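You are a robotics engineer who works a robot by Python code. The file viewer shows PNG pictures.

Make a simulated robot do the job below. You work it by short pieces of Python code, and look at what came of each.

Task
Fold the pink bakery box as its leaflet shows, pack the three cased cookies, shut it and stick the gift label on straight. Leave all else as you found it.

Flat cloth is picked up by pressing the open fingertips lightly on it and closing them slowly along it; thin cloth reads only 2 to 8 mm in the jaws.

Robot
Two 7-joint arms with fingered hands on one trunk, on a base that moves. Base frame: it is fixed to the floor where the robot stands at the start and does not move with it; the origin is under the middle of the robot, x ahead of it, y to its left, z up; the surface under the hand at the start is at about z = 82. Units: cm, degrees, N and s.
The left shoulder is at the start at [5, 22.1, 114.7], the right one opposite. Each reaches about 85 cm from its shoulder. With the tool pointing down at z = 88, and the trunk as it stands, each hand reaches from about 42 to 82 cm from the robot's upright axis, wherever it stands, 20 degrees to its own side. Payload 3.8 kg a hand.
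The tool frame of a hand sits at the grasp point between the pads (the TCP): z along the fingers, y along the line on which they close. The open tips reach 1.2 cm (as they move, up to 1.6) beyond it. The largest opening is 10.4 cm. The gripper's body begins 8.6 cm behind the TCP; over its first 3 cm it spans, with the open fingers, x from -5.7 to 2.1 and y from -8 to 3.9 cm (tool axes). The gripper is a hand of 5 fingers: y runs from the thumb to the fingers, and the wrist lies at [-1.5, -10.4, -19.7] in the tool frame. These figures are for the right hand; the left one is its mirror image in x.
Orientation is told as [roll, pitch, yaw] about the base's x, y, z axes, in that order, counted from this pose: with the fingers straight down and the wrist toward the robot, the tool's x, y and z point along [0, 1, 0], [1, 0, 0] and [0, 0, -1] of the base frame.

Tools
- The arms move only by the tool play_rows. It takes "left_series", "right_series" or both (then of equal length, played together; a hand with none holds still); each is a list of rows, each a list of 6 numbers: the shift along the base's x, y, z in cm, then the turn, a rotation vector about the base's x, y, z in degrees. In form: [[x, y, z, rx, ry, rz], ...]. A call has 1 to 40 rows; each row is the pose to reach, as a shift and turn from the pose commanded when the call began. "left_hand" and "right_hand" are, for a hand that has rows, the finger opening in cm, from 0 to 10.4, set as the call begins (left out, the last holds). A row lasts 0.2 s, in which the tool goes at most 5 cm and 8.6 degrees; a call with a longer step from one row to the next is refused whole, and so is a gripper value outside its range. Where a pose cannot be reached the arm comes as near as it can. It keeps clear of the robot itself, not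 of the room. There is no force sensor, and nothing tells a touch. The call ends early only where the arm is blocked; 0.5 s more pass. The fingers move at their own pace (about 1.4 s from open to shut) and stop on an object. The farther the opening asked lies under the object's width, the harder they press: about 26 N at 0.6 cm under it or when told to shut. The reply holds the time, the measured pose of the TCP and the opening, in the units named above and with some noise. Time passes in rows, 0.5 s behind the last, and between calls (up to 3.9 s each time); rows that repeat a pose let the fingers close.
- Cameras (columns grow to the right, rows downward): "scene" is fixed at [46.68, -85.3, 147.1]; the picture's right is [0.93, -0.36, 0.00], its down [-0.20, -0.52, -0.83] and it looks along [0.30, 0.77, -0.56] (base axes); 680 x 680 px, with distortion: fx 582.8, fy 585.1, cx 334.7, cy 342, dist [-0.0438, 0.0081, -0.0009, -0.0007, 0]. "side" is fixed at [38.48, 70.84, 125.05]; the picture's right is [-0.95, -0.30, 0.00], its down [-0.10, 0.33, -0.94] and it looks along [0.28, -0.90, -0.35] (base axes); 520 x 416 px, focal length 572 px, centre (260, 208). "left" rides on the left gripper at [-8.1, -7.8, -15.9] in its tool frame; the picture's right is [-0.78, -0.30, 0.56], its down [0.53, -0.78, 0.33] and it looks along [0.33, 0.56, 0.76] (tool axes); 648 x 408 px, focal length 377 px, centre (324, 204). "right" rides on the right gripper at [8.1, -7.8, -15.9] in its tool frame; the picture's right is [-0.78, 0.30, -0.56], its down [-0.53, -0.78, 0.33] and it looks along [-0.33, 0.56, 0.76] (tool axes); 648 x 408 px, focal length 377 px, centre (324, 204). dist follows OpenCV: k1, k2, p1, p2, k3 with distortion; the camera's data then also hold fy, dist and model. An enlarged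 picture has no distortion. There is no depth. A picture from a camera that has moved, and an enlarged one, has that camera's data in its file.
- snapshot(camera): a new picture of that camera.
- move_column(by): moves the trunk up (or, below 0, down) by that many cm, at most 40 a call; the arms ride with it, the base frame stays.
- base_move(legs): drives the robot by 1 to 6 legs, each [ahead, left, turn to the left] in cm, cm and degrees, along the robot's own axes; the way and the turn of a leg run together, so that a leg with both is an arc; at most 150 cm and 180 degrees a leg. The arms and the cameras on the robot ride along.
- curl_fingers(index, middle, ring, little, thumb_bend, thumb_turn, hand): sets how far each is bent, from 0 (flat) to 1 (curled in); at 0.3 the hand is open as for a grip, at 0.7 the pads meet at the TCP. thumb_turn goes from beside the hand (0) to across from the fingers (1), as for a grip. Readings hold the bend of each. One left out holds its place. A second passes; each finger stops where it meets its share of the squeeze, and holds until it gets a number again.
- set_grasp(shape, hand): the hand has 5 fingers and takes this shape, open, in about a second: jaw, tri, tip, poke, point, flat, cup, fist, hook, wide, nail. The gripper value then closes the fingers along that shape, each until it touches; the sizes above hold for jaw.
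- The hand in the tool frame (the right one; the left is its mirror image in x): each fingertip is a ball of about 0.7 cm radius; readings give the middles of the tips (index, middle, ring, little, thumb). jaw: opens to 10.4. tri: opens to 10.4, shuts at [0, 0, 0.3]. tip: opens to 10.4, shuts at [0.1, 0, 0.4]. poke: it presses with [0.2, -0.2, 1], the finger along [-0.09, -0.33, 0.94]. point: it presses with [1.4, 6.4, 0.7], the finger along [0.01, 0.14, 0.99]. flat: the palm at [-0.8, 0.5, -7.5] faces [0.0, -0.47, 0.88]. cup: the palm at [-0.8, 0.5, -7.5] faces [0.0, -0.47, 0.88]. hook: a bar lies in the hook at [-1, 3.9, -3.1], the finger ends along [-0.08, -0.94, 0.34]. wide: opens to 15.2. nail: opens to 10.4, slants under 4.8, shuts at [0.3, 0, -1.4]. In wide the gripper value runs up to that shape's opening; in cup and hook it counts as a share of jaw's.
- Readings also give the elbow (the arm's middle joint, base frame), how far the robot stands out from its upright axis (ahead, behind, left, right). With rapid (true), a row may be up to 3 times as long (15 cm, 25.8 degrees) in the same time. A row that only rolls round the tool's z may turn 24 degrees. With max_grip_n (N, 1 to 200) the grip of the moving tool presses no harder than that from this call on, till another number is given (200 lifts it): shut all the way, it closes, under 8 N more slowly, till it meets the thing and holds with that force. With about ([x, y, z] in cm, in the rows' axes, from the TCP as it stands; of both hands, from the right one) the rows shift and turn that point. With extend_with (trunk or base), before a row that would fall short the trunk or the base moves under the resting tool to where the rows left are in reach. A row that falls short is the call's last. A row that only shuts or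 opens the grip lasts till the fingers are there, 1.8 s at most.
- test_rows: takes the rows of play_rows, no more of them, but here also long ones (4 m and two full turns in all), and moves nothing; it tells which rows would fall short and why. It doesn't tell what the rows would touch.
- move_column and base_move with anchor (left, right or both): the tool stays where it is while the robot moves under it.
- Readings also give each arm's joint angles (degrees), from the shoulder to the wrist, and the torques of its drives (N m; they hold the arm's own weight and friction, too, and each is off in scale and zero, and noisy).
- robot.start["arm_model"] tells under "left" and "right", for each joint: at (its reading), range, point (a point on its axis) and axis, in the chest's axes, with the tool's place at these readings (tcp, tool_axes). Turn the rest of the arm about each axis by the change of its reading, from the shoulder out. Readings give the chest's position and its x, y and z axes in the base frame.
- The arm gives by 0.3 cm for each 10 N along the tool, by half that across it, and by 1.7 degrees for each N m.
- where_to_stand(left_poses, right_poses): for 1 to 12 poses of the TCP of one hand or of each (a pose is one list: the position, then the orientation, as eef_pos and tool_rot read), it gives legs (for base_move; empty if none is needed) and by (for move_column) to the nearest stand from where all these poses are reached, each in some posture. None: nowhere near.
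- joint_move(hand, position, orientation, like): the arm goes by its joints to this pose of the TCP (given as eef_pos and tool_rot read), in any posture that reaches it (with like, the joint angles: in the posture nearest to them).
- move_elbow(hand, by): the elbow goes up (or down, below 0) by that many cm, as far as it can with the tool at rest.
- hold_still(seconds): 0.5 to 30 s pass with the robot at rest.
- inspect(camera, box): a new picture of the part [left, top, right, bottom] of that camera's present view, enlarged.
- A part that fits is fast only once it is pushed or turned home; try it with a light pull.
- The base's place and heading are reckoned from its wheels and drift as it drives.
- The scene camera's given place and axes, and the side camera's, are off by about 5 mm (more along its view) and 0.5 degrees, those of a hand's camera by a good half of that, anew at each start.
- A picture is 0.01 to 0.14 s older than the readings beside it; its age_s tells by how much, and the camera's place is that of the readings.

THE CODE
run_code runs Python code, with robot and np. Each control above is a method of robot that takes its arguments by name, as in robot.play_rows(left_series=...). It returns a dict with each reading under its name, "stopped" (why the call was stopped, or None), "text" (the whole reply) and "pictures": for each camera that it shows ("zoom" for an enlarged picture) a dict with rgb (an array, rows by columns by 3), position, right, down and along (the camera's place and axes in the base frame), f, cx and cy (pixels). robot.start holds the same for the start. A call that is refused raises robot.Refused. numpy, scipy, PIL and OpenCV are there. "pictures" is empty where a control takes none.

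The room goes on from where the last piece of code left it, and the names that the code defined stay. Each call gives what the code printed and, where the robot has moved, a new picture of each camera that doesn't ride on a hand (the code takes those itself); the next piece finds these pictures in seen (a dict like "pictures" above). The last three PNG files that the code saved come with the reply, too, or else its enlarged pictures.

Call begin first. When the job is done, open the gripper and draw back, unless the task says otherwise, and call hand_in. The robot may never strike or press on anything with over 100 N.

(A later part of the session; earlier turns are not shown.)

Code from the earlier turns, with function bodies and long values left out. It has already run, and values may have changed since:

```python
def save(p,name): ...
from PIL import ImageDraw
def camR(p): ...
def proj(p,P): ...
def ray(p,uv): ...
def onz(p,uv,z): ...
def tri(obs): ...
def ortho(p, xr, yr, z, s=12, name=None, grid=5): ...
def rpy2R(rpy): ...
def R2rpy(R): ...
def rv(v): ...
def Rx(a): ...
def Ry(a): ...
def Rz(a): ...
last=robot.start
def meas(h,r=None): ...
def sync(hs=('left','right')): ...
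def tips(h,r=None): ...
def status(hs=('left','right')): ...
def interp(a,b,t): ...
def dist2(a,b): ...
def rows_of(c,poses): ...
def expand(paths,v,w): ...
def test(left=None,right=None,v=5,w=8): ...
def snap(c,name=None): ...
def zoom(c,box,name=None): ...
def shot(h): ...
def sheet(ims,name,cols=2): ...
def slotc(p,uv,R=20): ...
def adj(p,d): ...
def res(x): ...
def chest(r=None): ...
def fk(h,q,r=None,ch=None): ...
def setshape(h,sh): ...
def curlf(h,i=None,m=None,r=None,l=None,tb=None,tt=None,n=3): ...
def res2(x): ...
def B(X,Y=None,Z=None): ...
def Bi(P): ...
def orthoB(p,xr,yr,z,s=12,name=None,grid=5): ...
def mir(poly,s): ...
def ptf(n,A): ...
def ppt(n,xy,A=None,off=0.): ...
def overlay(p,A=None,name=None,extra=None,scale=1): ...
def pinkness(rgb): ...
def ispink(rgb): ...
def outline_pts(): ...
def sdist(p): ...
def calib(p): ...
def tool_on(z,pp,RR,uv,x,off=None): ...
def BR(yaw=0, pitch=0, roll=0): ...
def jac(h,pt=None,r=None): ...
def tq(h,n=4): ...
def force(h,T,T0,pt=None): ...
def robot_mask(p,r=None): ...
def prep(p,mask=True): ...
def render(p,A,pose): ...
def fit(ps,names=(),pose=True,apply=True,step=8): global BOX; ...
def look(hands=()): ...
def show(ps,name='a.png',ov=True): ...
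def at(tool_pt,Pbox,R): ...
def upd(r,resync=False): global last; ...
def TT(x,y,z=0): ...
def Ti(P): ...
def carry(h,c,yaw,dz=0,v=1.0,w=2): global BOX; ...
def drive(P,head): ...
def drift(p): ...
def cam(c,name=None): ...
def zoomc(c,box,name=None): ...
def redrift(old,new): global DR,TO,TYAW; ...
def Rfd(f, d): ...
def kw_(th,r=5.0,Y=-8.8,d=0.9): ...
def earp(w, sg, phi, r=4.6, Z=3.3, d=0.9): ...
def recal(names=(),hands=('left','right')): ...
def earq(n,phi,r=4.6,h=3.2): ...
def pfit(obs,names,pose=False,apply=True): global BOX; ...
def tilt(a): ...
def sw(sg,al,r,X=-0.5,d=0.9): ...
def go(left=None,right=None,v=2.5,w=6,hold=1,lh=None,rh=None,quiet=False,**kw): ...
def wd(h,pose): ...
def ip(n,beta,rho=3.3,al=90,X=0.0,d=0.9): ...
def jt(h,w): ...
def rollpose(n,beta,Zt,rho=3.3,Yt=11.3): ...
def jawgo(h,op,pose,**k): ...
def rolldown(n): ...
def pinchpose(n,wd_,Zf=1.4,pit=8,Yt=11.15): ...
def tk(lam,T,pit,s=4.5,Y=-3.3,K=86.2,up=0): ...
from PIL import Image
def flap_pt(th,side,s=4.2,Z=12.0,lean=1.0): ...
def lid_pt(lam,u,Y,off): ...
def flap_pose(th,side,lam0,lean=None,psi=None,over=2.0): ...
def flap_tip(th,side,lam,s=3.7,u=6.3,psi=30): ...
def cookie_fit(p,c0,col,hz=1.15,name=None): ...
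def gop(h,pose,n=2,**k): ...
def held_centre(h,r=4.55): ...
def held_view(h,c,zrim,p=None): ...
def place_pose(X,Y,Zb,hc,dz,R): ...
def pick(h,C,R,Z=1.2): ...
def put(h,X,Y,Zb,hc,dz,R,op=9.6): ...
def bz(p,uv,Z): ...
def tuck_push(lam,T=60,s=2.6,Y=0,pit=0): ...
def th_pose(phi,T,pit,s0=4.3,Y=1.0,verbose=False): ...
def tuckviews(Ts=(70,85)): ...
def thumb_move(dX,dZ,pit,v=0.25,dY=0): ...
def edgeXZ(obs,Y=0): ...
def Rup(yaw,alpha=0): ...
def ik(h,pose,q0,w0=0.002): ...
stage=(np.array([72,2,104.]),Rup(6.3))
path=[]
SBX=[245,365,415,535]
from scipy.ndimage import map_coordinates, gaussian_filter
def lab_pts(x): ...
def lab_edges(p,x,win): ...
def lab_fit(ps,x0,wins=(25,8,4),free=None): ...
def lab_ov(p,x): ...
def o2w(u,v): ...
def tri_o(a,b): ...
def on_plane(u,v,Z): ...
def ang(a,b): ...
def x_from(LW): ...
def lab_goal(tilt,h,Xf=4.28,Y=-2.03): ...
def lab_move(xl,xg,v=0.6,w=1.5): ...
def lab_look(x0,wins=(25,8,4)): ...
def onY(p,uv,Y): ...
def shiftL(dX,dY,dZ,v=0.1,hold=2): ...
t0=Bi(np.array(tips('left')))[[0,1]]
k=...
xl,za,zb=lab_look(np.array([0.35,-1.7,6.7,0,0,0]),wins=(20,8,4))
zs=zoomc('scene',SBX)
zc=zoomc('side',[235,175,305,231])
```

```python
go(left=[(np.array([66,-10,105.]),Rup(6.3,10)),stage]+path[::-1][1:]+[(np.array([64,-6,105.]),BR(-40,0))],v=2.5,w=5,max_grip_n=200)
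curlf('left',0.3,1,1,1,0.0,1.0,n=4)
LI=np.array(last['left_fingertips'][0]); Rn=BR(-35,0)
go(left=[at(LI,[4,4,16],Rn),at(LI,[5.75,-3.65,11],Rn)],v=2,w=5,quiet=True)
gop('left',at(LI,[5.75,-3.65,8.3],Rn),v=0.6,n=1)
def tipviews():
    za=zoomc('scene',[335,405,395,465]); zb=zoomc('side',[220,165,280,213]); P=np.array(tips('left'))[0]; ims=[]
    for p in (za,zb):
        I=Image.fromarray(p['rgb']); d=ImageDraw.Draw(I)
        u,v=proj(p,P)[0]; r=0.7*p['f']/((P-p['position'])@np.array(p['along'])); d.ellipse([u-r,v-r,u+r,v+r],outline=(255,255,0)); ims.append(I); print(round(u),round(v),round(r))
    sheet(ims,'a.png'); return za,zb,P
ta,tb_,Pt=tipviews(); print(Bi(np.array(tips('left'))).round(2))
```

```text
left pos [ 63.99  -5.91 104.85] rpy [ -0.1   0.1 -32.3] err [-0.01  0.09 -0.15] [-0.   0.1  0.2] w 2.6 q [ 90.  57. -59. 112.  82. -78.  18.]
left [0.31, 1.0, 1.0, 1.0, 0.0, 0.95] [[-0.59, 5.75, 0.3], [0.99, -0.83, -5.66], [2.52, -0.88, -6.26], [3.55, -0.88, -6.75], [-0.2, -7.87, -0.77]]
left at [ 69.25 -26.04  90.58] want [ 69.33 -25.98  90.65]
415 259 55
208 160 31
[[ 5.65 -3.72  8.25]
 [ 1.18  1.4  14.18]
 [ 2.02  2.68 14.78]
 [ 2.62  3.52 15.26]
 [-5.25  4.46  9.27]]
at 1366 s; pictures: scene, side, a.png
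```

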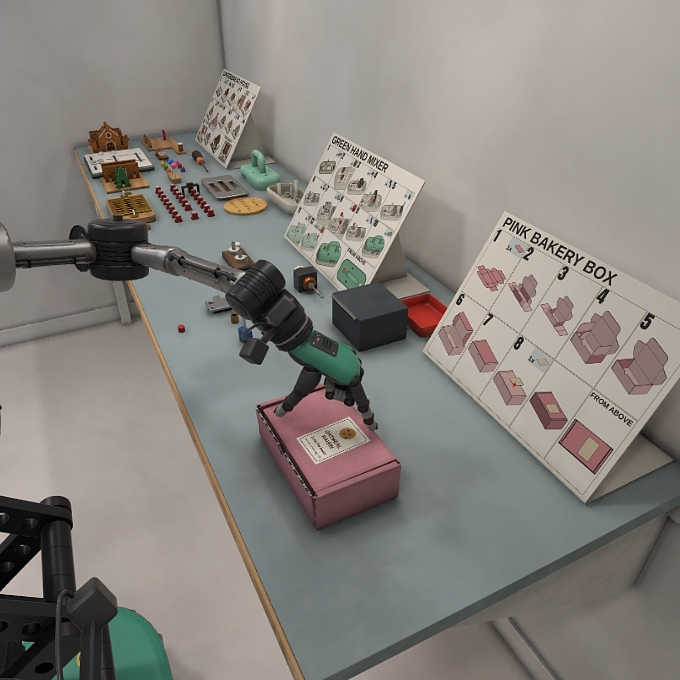

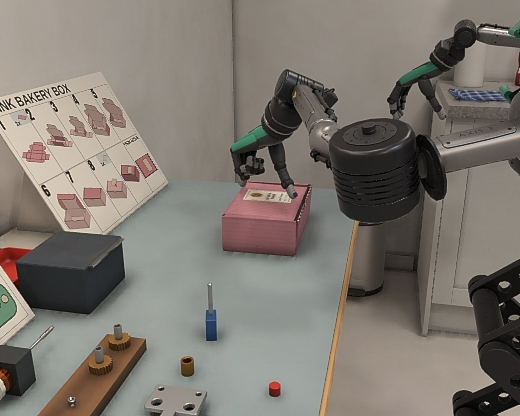

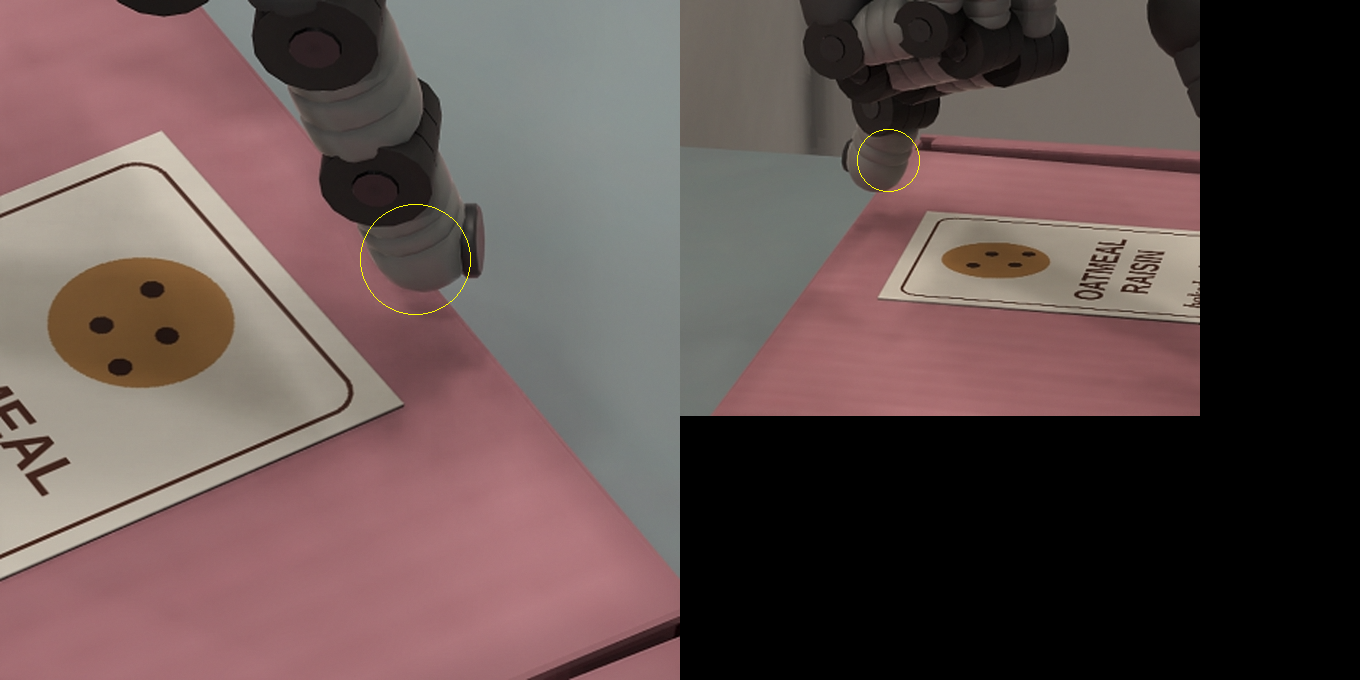

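```python
X,e=tri([(ta,np.array([422.,240])),(tb_,np.array([197.,161]))]); Pb=Bi(X); print(Pb.round(2),e)
d=np.array([5.55,-3.65,7.55])-Pb
shiftL(*d,v=0.15)
ta,tb_,Pt=tipviews(); print(Bi(Pt).round(2))
```

```text
[ 5.87 -3.49  8.3 ] [1.0534753037737186, 0.3984146157792926]
399 304 55
218 189 31
[ 5.43 -3.73  7.59]
at 1368 s; pictures: scene, side, a.png
```

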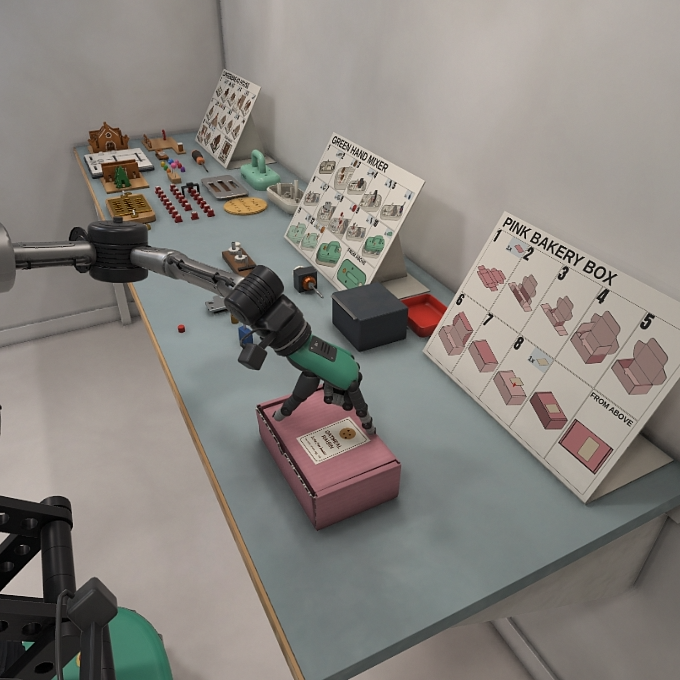

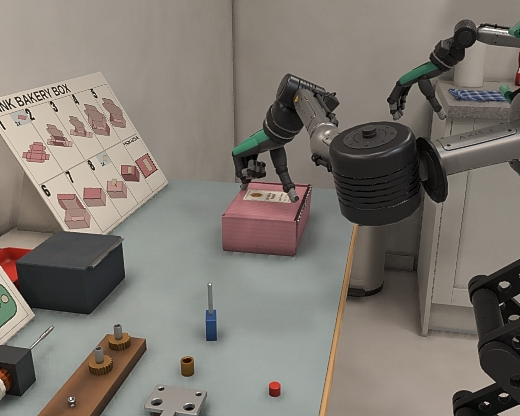

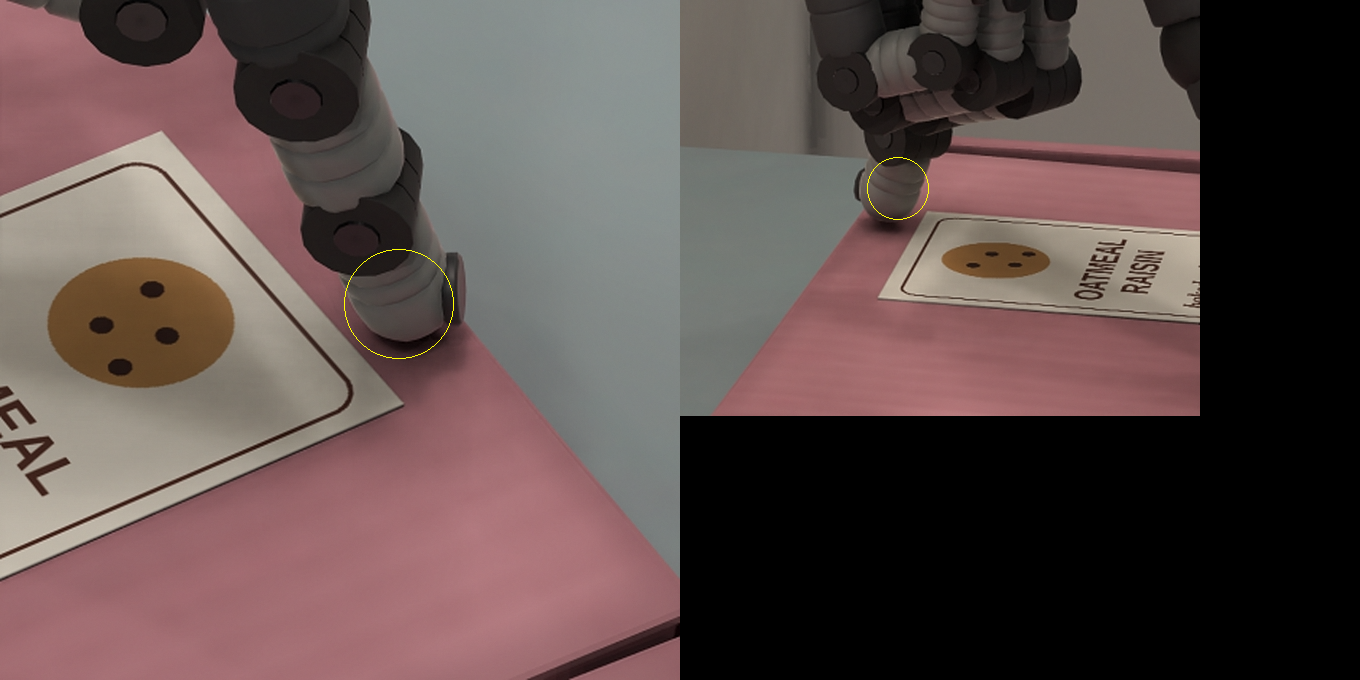

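```python
shiftL(0,0,-0.22,v=0.08)
shiftL(-0.6,0,-0.02,v=0.08)
xn,za,zb=lab_look(xl,wins=(20,8,4))
ta,tb_,Pt=tipviews(); print(Bi(Pt).round(2))
```

```text
label [-0.13 -1.64  6.65  0.04 -1.54  1.65] n [43, 22] med 0.15
380 343 55
238 199 31
[ 5.03 -3.96  7.28]
at 1372 s; pictures: scene, side, a.png
```

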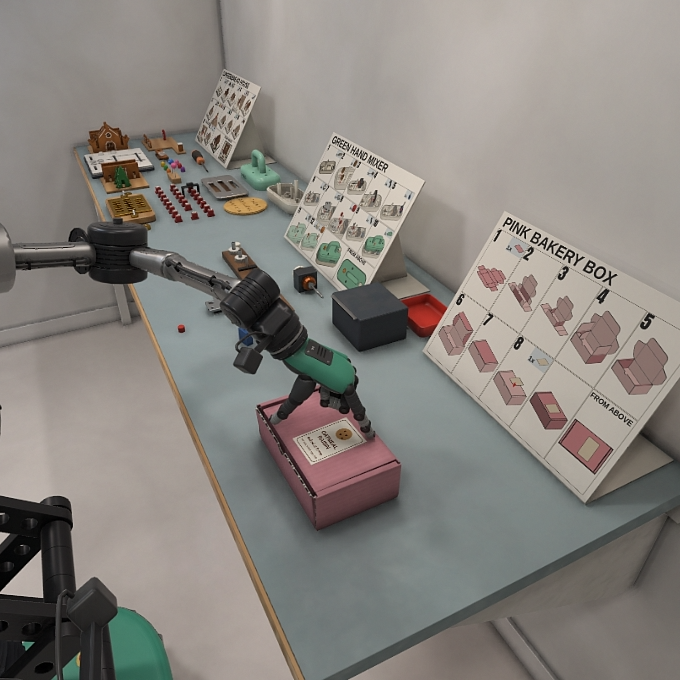

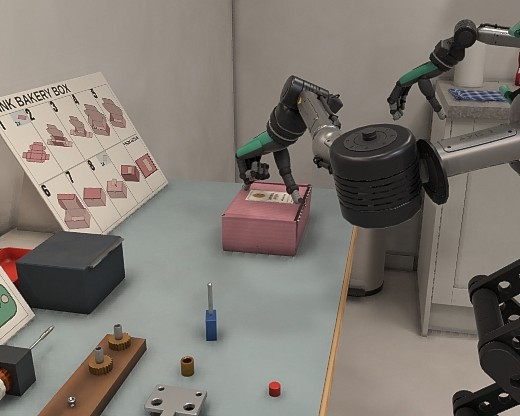

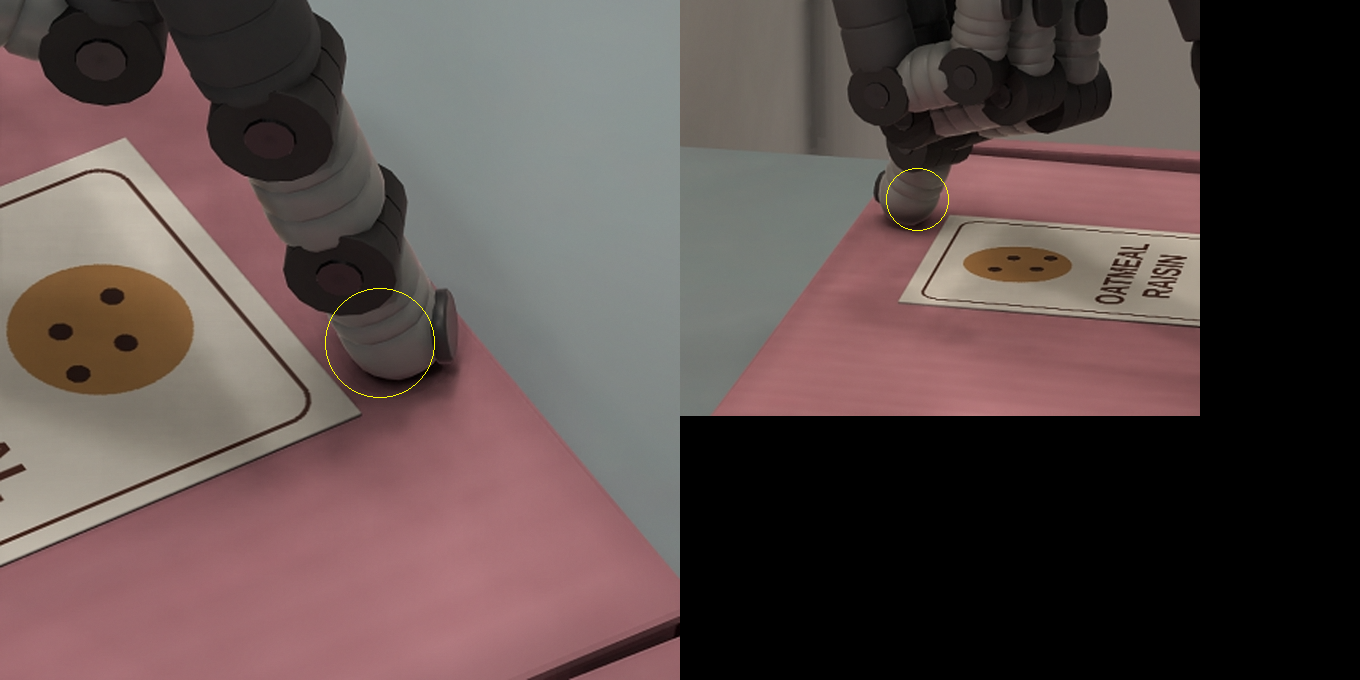

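```python
def lab_edges(p,x,win):
    a_=gaussian_filter(p['rgb'].astype(float),(0.8,0.8,0)); g=a_[...,1]/(a_[...,0]+1); G=a_[...,1]
    uv=proj(p,B(lab_pts(x))); c=uv.mean(0); out=[]
    for i in range(4):
        a,b=uv[i],uv[(i+1)%4]; t=(b-a)/np.linalg.norm(b-a); n=np.array([t[1],-t[0]]); n*=np.sign(n@((a+b)/2-c))
        for s in np.linspace(0.06,0.94,25):
            q=a+(b-a)*s; d=np.arange(-win,win+0.01,0.25); P=q+d[:,None]*n
            if P.min()<2 or P[:,0].max()>g.shape[1]-3 or P[:,1].max()>g.shape[0]-3: continue
            v=map_coordinates(g,[P[:,1]-0.5,P[:,0]-0.5],order=1); w=map_coordinates(G,[P[:,1]-0.5,P[:,0]-0.5],order=1)
            br=np.nonzero((v>0.86)&(w>115))[0]
            if len(br)==0 or br[-1]>len(d)-10 or v[-1]>0.78: continue
            k0=br[-1]; dv=np.gradient(w); lo=max(0,k0-8); k=lo+np.argmin(dv[lo:k0+9])
            if -dv[k]>1.2: out.append((i,P[k]))
    return out
xl=xn
shiftL(0.3,0,1.2,v=0.3,hold=0)
shiftL(-2.45,6.55,0,v=1.0,hold=2)
xl,za,zb=lab_look(xl,wins=(15,8,5))
shiftL(0,0,-1.17,v=0.2)
print(Bi(np.array(tips('left'))[0]).round(2))
for k in range(8):
    shiftL(0,-0.17,0,v=0.08)
    xl,za,zb=lab_look(xl,wins=(15,8,5)); print('  tip',Bi(np.array(tips('left'))[0]).round(2))
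    if xl[5]<0.45 or xl[1]<-2.2: break
sheet([lab_ov(za,xl),Image.fromarray(zb['rgb']).resize((850,680))],'a.png')
```

```text
label [-0.13 -1.63  6.65  0.07 -1.58  1.63] n [100, 74] med 0.23
[2.7  2.76 7.3 ]
label [-0.13 -1.63  6.65  0.1  -1.58  1.62] n [100, 56] med 0.25
  tip [2.79 2.63 7.17]
label [-0.13 -1.63  6.65  0.11 -1.55  1.63] n [100, 57] med 0.23
  tip [2.82 2.48 7.4 ]
label [-0.13 -1.63  6.65  0.09 -1.55  1.64] n [100, 62] med 0.24
  tip [2.85 2.26 7.31]
label [-0.13 -1.63  6.65  0.08 -1.54  1.65] n [97, 67] med 0.26
  tip [2.79 2.14 7.25]
label [-0.13 -1.63  6.65  0.07 -1.53  1.64] n [97, 70] med 0.25
  tip [2.73 1.98 7.33]
label [-0.13 -1.63  6.65  0.08 -1.53  1.64] n [95, 70] med 0.25
  tip [2.81 1.76 7.31]
label [-0.13 -1.64  6.66  0.08 -1.53  1.65] n [95, 74] med 0.25
  tip [2.69 1.65 7.38]
label [-0.15 -1.81  6.66  0.11 -1.56  1.01] n [95, 75] med 0.25
  tip [2.71 1.44 7.33]
at 1386 s; pictures: scene, side, a.png
```

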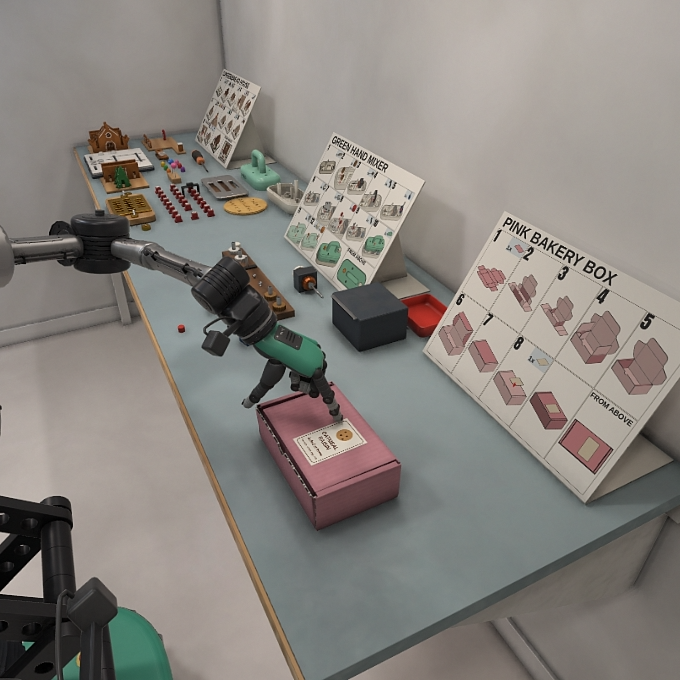

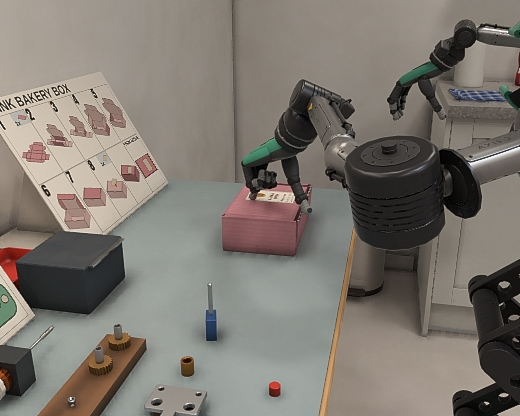

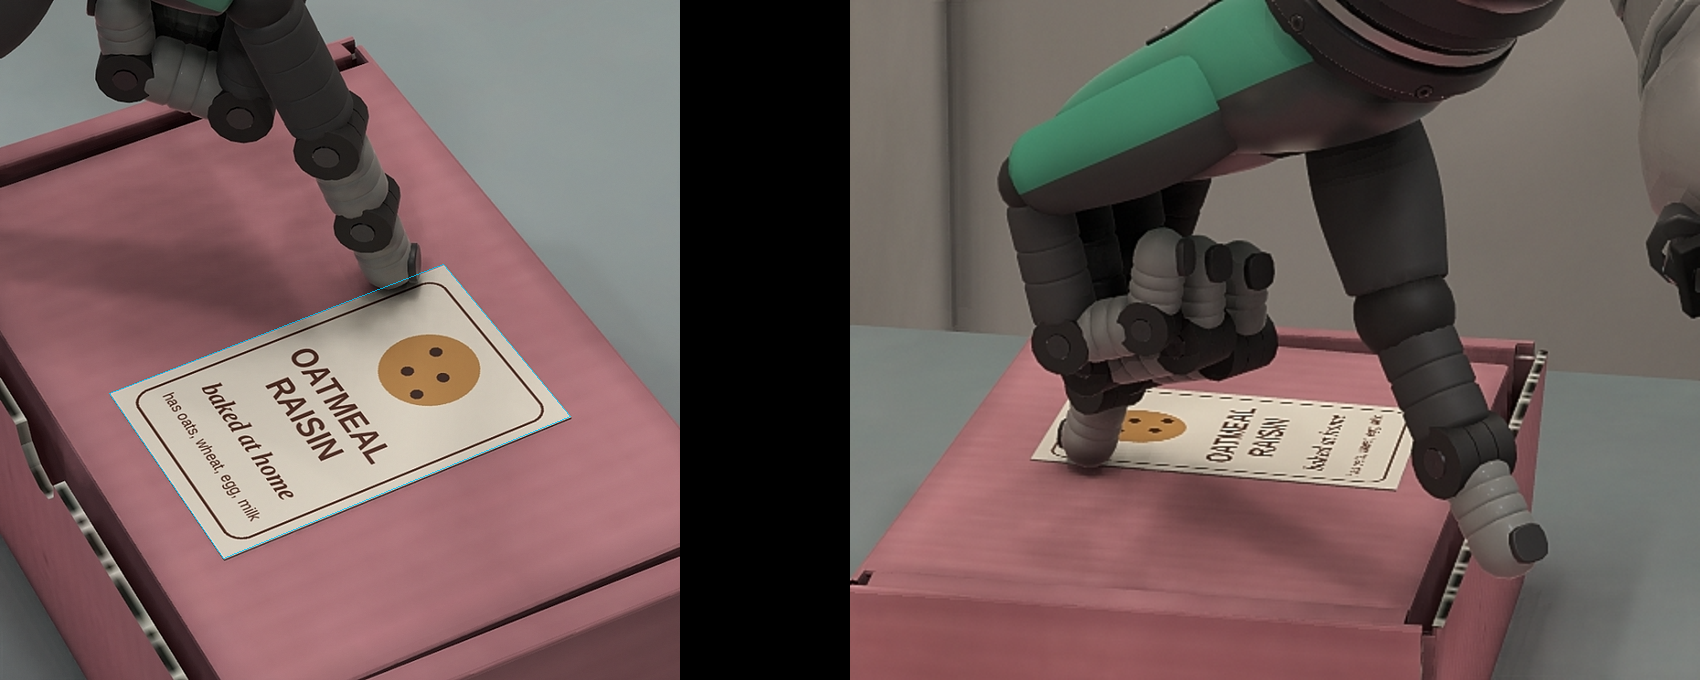

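```python
for k in range(3):
    shiftL(0,-0.13,0,v=0.06)
    xl,za,zb=lab_look(xl,wins=(15,8,5)); print('  tip',Bi(np.array(tips('left'))[0]).round(2))
    if xl[5]<0.25 or xl[1]<-2.2: break
shiftL(0,0.5,0.1,v=0.15,hold=0)
shiftL(-1,5,5,v=1.0,hold=2)
xl,za,zb=lab_look(xl,wins=(15,8,5)); print(lab_pts(xl).round(2))
zs=zoomc('scene',SBX)
sheet([lab_ov(za,xl),orthoB(zs,(-9,9),(-12,12),6.65,s=28,grid=2)],'a.png')
```

```text
label [-0.21 -1.9   6.66  0.11 -1.54  0.68] n [95, 71] med 0.26
  tip [2.58 1.21 7.3 ]
label [-0.16 -2.09  6.66  0.12 -1.53  1.29] n [94, 73] med 0.26
  tip [2.48 1.06 7.33]
label [-0.14 -2.17  6.66  0.11 -1.51  0.45] n [95, 69] med 0.25
  tip [2.73 0.86 7.5 ]
label [-0.14 -2.17  6.66  0.12 -1.53  0.28] n [100, 100] med 0.27
[[-4.66  0.8   6.54]
 [-4.63 -5.2   6.53]
 [ 4.37 -5.15  6.77]
 [ 4.34  0.85  6.79]]
at 1393 s; pictures: scene, side, a.png
```

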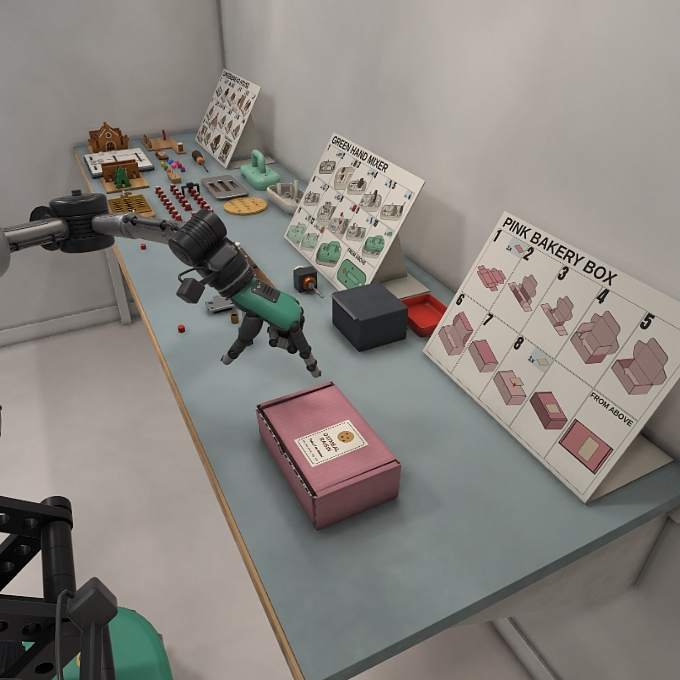

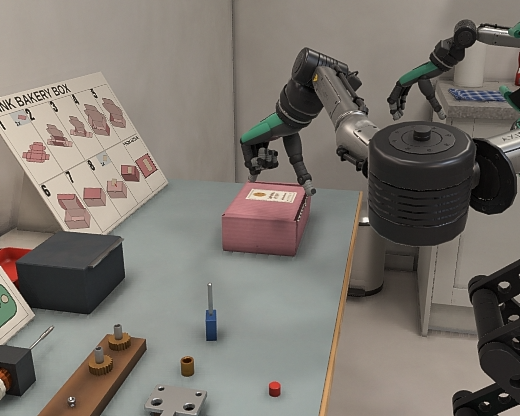

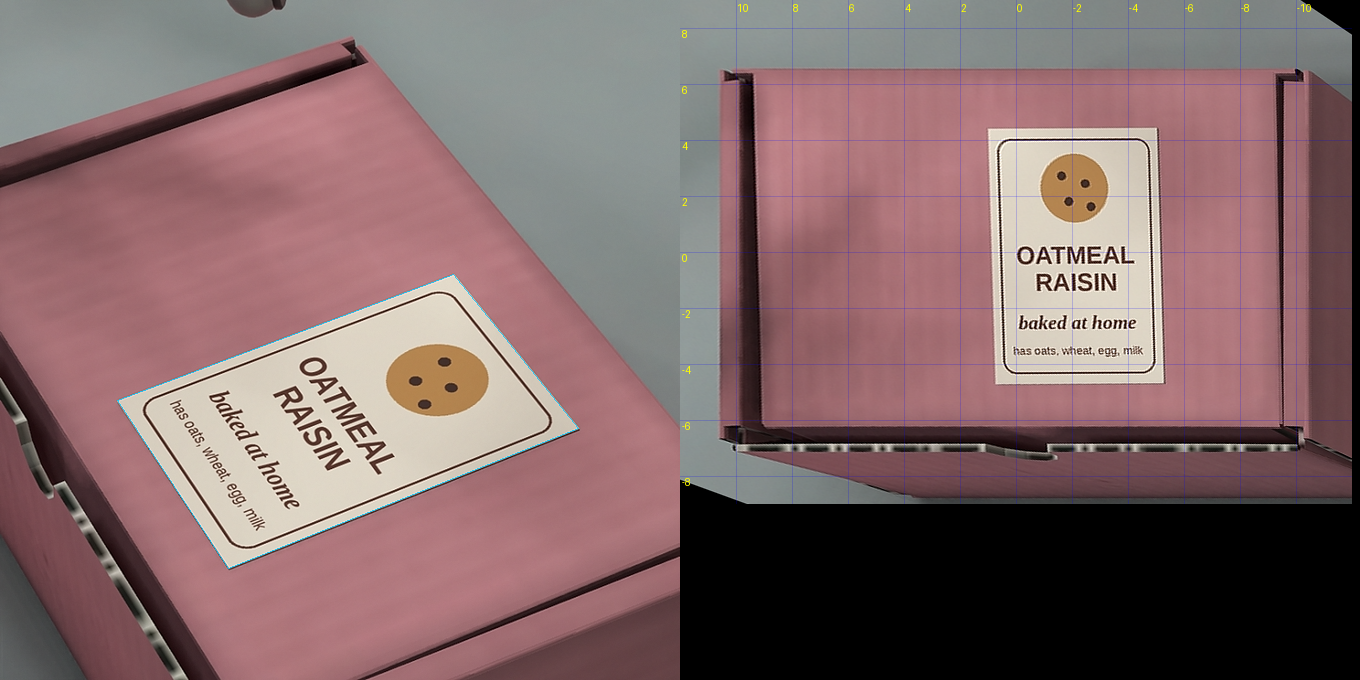

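```python
curlf('left',0.3,0.3,0.3,0.3,0.0,1.0,n=4)
ft=np.array(last['left_fingertips']); ML=ft[:2].mean(0); Rq=BR(-12,0,2)
def press(X,Y,F=9,dwell=2.0,maxd=1.3):
    z0=7.33+0.027*(X-2.7)
    go(left=at(ML,[X,Y,z0+2.0],Rq),v=1.2,w=4,quiet=True)
    go(left=at(ML,[X,Y,z0+0.45],Rq),v=0.4,hold=1,quiet=True)
    T0=tq('left',2); d=0.0
    while d<=maxd:
        go(left=at(ML,[X,Y,z0-d],Rq),v=0.15,hold=1,quiet=True)
        f=force('left',tq('left',1),T0)
        print('  d',round(d,2),'F',f.round(1),'tipZ',Bi(np.array(tips('left')))[:3,2].round(2))
        if f[2]>=F: break
        d+=0.25
    upd(robot.hold_still(seconds=dwell))
    za=zoomc('scene',[275,375,385,485])
    go(left=at(ML,[X,Y,z0+2.0],Rq),v=0.4,hold=1,quiet=True)
    return za
zp=press(2.0,-2.3,F=7)
shiftL(-1,6,4,v=1.2)
xl,za,zb=lab_look(xl,wins=(15,8,5))
sheet([zp,lab_ov(za,xl),zb],'a.png')
```

```text
left [0.3, 0.3, 0.3, 0.32, 0.0, 0.99] [[-0.63, 5.79, 0.24], [1.1, 5.88, 0.43], [2.69, 5.95, -0.01], [4.13, 5.71, -1.85], [-0.36, -7.84, -0.84]]
  d 0.0 F [0.  0.5 3.7] tipZ [7.66 7.52 8.01]
  d 0.25 F [ 1.1 -0.9  4.8] tipZ [7.55 7.42 7.91]
  d 0.5 F [ 1.6 -0.1 11.5] tipZ [7.57 7.27 7.93]
label [-0.14 -2.17  6.58  0.13 -2.16  0.29] n [100, 100] med 0.25
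at 1413 s; pictures: scene, side, a.png
```

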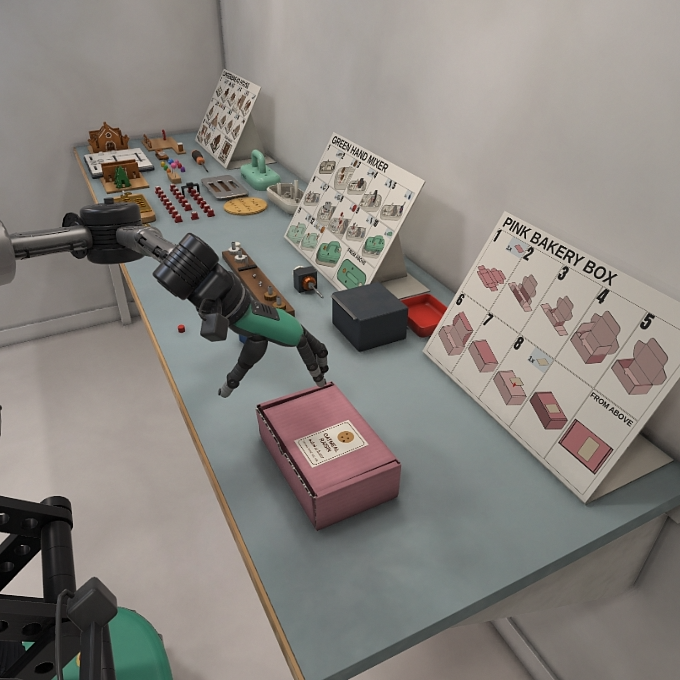

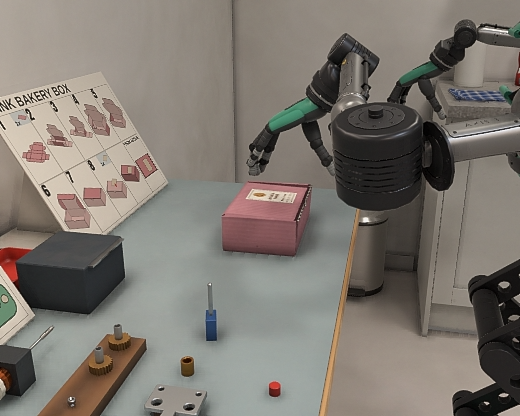

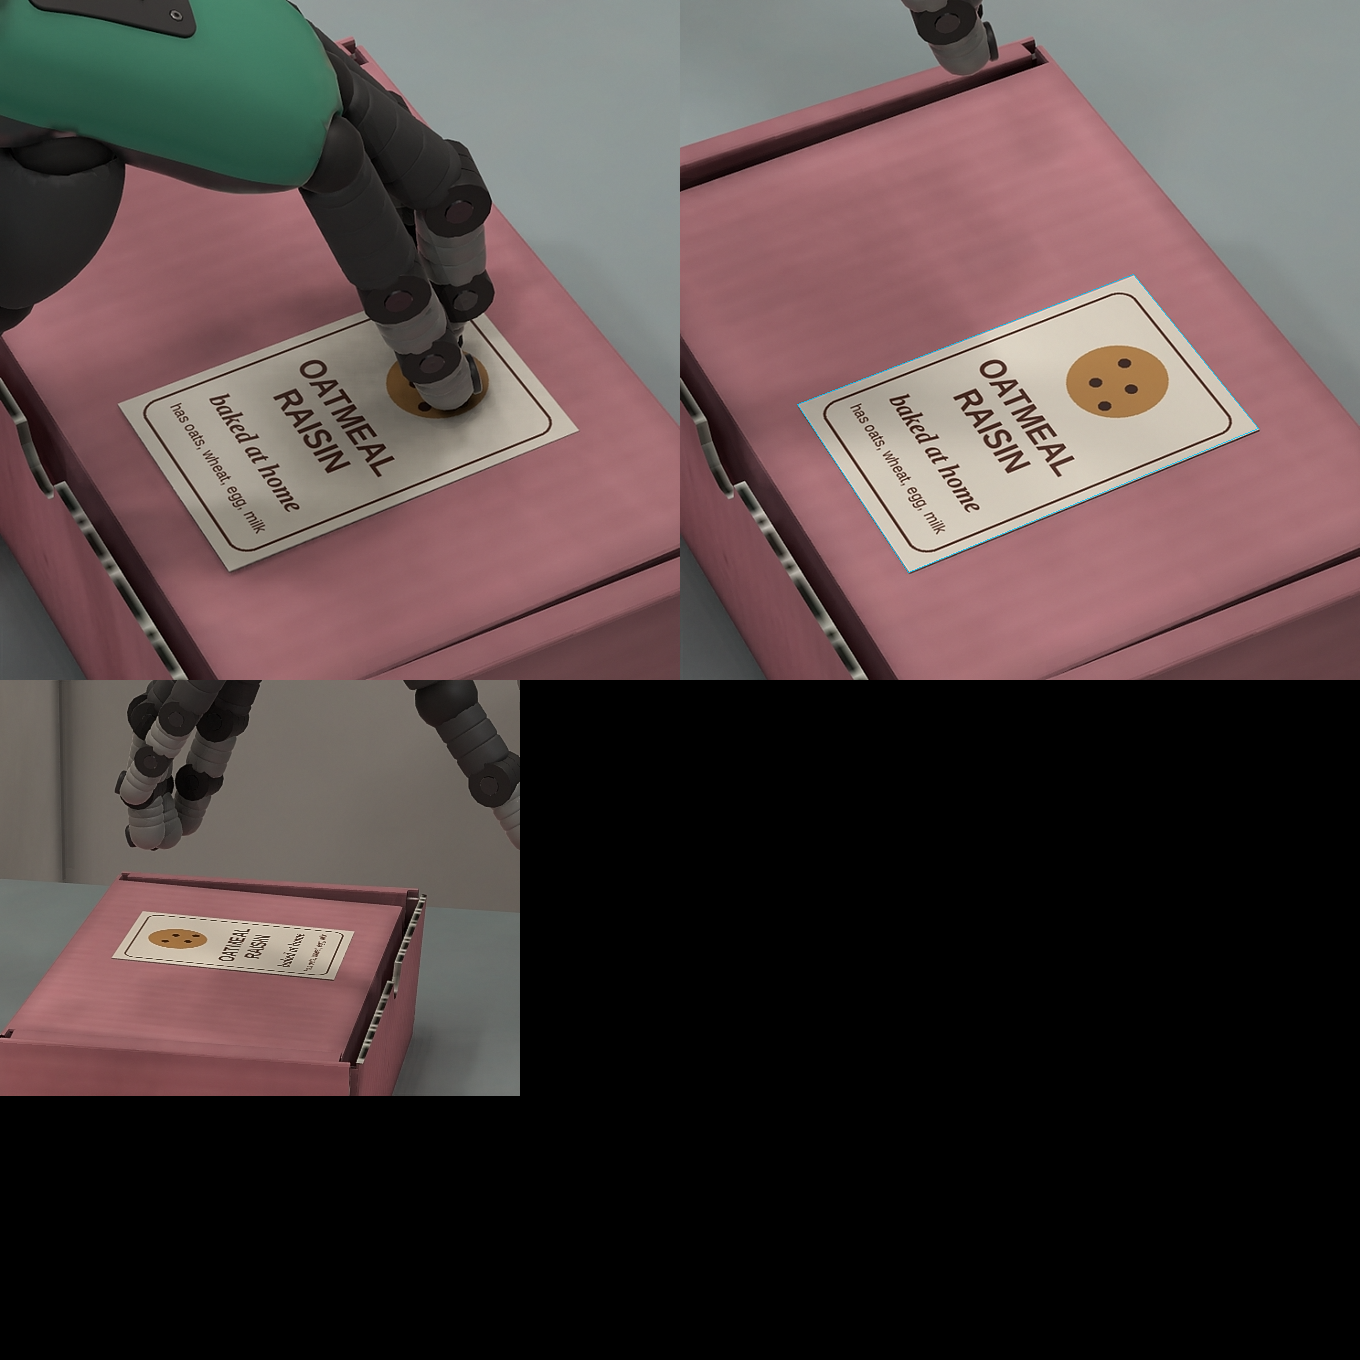

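```python
Rq=BR(-8,0,-3)
for X,Y in ((-0.15,-2.17),(-2.6,-2.17),(-3.4,-3.5),(-3.4,-0.85),(3.2,-0.85),(3.2,-3.5)):
    print(X,Y); zp=press(X,Y,F=8,dwell=1.5,maxd=1.1)
shiftL(-2,8,4,v=1.2)
xl,za,zb=lab_look(xl,wins=(15,8,5))
sheet([zp,lab_ov(za,xl),zb],'a.png')
```

```text
-0.15 -2.17
  d 0.0 F [ 2.5 -0.4  3.1] tipZ [7.52 7.14 7.58]
  d 0.25 F [1.6 0.6 4.8] tipZ [7.38 7.37 7.44]
  d 0.5 F [ 2.7  1.5 10.6] tipZ [7.64 7.36 7.71]
-2.6 -2.17
  d 0.0 F [-0.8 -0.3  4.9] tipZ [7.74 7.33 7.8 ]
  d 0.25 F [2.  0.1 5.4] tipZ [7.32 7.34 7.39]
  d 0.5 F [ 2.8  1.  13.2] tipZ [7.6  7.28 7.67]
-3.4 -3.5
  d 0.0 F [-0.2  1.5  3.7] tipZ [7.55 7.29 7.63]
  d 0.25 F [1.1 0.8 7.7] tipZ [7.38 7.31 7.45]
  d 0.5 F [ 1.6  0.4 14.3] tipZ [7.55 7.11 7.62]
-3.4 -0.85
  d 0.0 F [-0.6  0.5  4.2] tipZ [7.49 7.24 7.55]
  d 0.25 F [0.3 1.  6.8] tipZ [7.44 7.3  7.5 ]
  d 0.5 F [ 1.5 -0.1  9.6] tipZ [7.43 7.29 7.49]
3.2 -0.85
  d 0.0 F [-0.5  1.1  2.8] tipZ [7.75 7.46 7.83]
  d 0.25 F [0.9 1.5 4.9] tipZ [7.5  7.29 7.56]
  d 0.5 F [2.9 1.5 8.9] tipZ [7.81 7.53 7.88]
3.2 -3.5
  d 0.0 F [-0.4  1.1  5.8] tipZ [7.74 7.48 7.81]
  d 0.25 F [1.3 0.9 5.4] tipZ [7.36 7.3  7.42]
  d 0.5 F [ 1.9  0.1 13.7] tipZ [7.74 7.36 7.81]
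label [-0.14 -2.18  6.58  0.11 -2.17  0.26] n [100, 100] med 0.26
at 1484 s; pictures: scene, side, a.png
```

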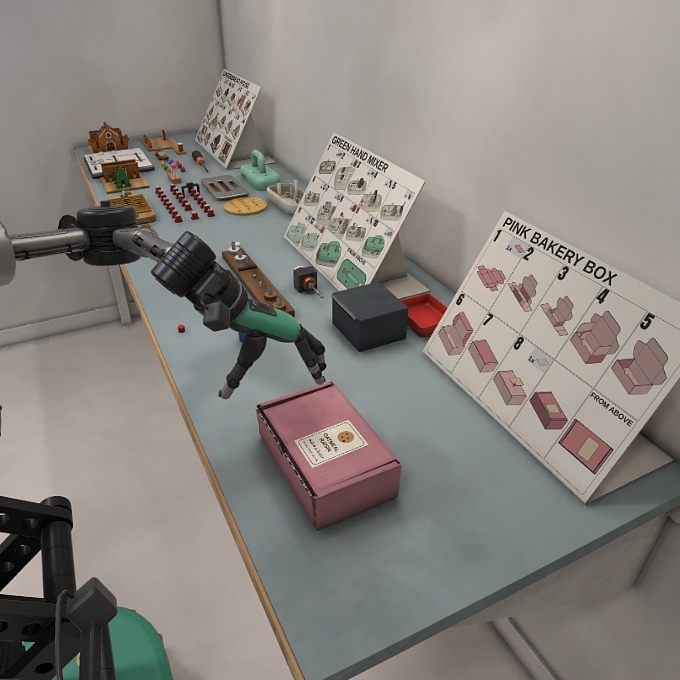

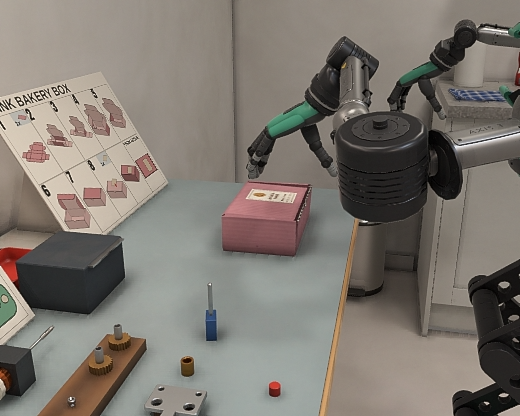

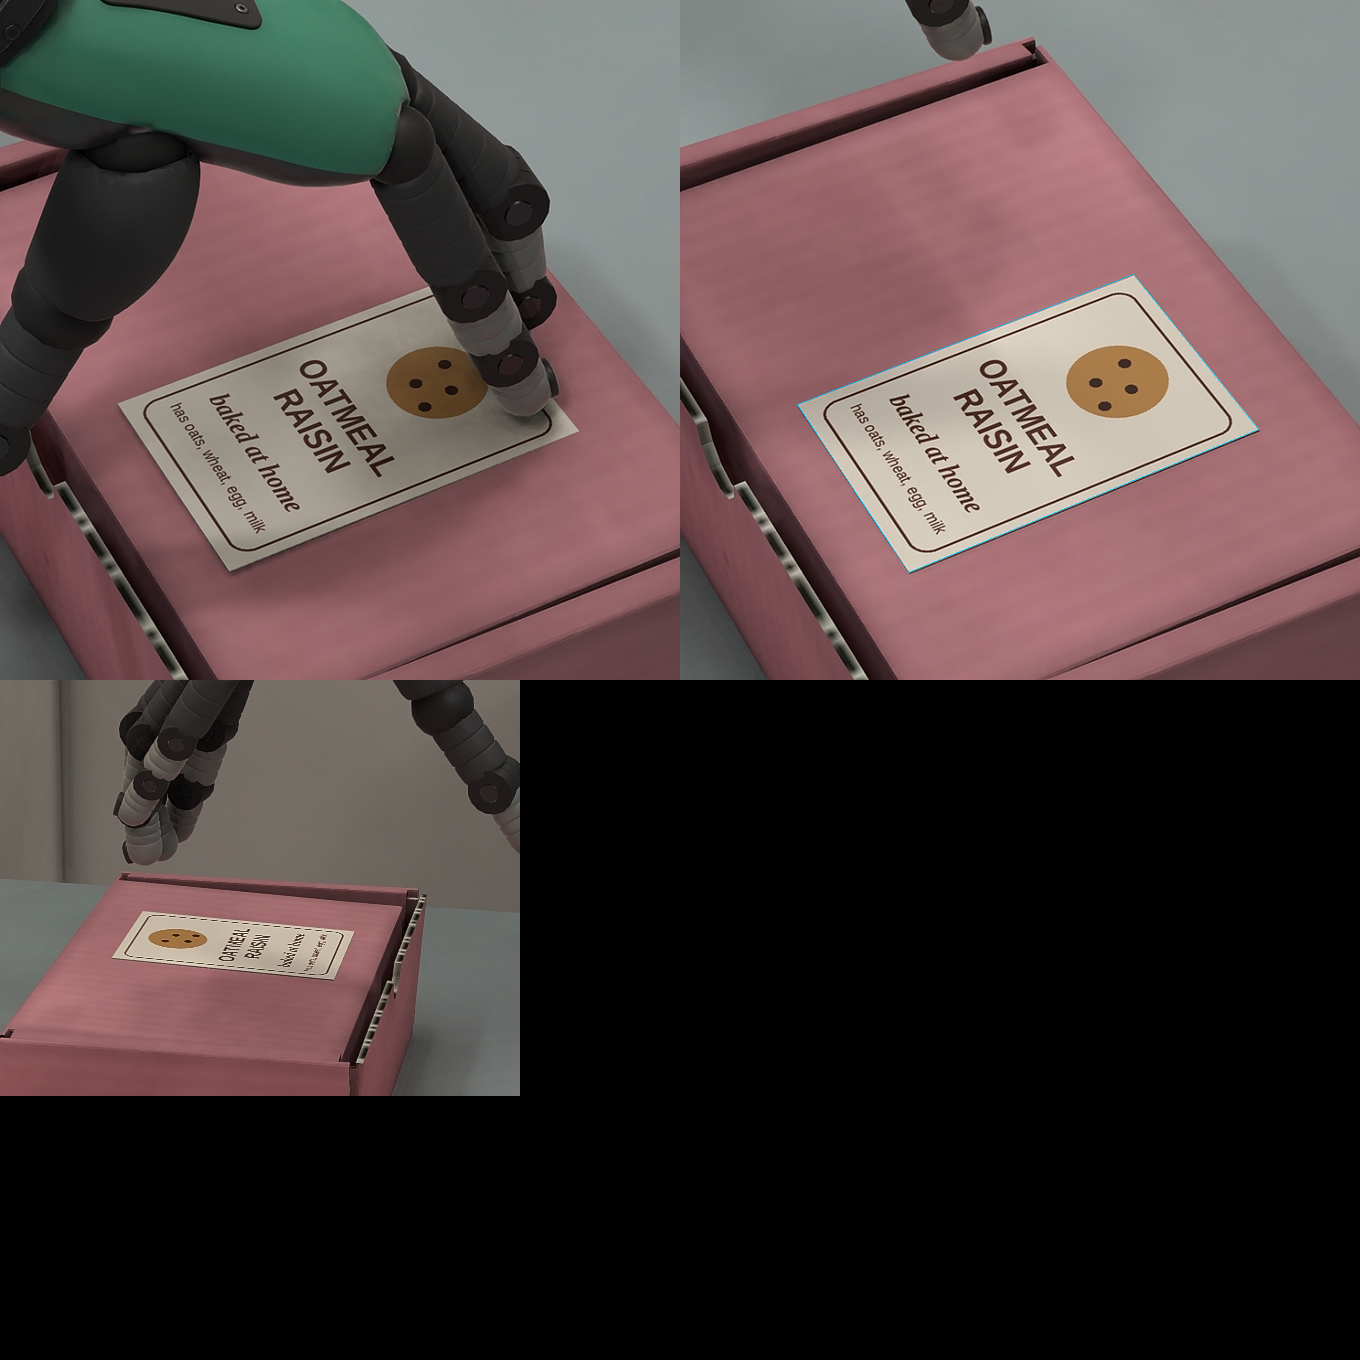

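```python
curlf('left',0.3,1,1,1,0.0,1.0,n=4)
LI=np.array(last['left_fingertips'][0]); Rn=BR(-35,0,0)
go(left=[at(LI,[-0.35,-6.6,11],Rn)],v=1.5,w=4,quiet=True)
go(left=at(LI,[-0.35,-6.6,8.2],Rn),v=0.5,hold=2,quiet=True)
P=np.mean([Bi(np.array(tips('left'))[0]) for k in range(3) if upd(robot.hold_still(seconds=0.5)) or True],0); print(P.round(2))
T0=tq('left',2)
shiftL(0,0,7.12-P[2],v=0.15)
print(force('left',tq('left',2),T0).round(1),Bi(np.array(tips('left'))).round(2)[[0,4]])
for k in range(7):
    shiftL(0,0.22,0,v=0.08)
    xn,za,zb=lab_look(xl,wins=(15,8,5)); print('  tip',Bi(np.array(tips('left'))[0]).round(2))
    if abs(xn[1]-xl[1])>0.1: break
z1=zoomc('scene',[315,425,375,485]); z2=zoomc('side',[240,170,300,218])
shiftL(0,0,3,v=0.4,hold=0); shiftL(-2,12,4,v=1.5)
xn,za,zb=lab_look(xl,wins=(15,8,5))
sheet([z1,lab_ov(za,xn),z2],'a.png')
```

```text
left [0.3, 1.0, 1.0, 0.88, 0.0, 0.95] [[-0.63, 5.79, 0.24], [1.04, -0.65, -5.73], [2.5, -0.86, -6.37], [2.92, -1.77, -4.23], [-0.18, -7.94, -0.79]]
[-0.36 -6.48  8.09]
[ 0.3 -0.2 -0.4] [[ -0.22  -6.53   7.2 ]
 [-11.2    1.73   8.25]]
label [-0.14 -2.18  6.58  0.07 -2.21  0.27] n [84, 100] med 0.3
  tip [-0.38 -6.33  7.25]
label [-0.14 -2.18  6.58  0.1  -2.21  0.27] n [85, 100] med 0.45
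  tip [-0.36 -6.17  7.25]
label [-0.14 -2.18  6.58  0.08 -2.2   0.28] n [84, 97] med 0.44
  tip [-0.23 -5.75  7.06]
label [-0.16 -2.16  6.58  0.26 -2.24  0.16] n [85, 96] med 0.29
  tip [-0.74 -5.48  7.07]
label [-0.16 -2.16  6.58  0.18 -2.2   0.2 ] n [85, 97] med 0.37
  tip [-0.35 -5.35  7.11]
label [-0.16 -2.16  6.58  0.19 -2.19  0.22] n [85, 95] med 0.38
  tip [-0.3  -5.16  7.32]
label [-0.16 -2.16  6.58  0.11 -2.2   0.22] n [86, 97] med 0.41
  tip [-0.03 -5.25  7.4 ]
label [-0.16 -2.16  6.58  0.11 -2.19  0.21] n [100, 100] med 0.27
at 1514 s; pictures: scene, side, a.png
```

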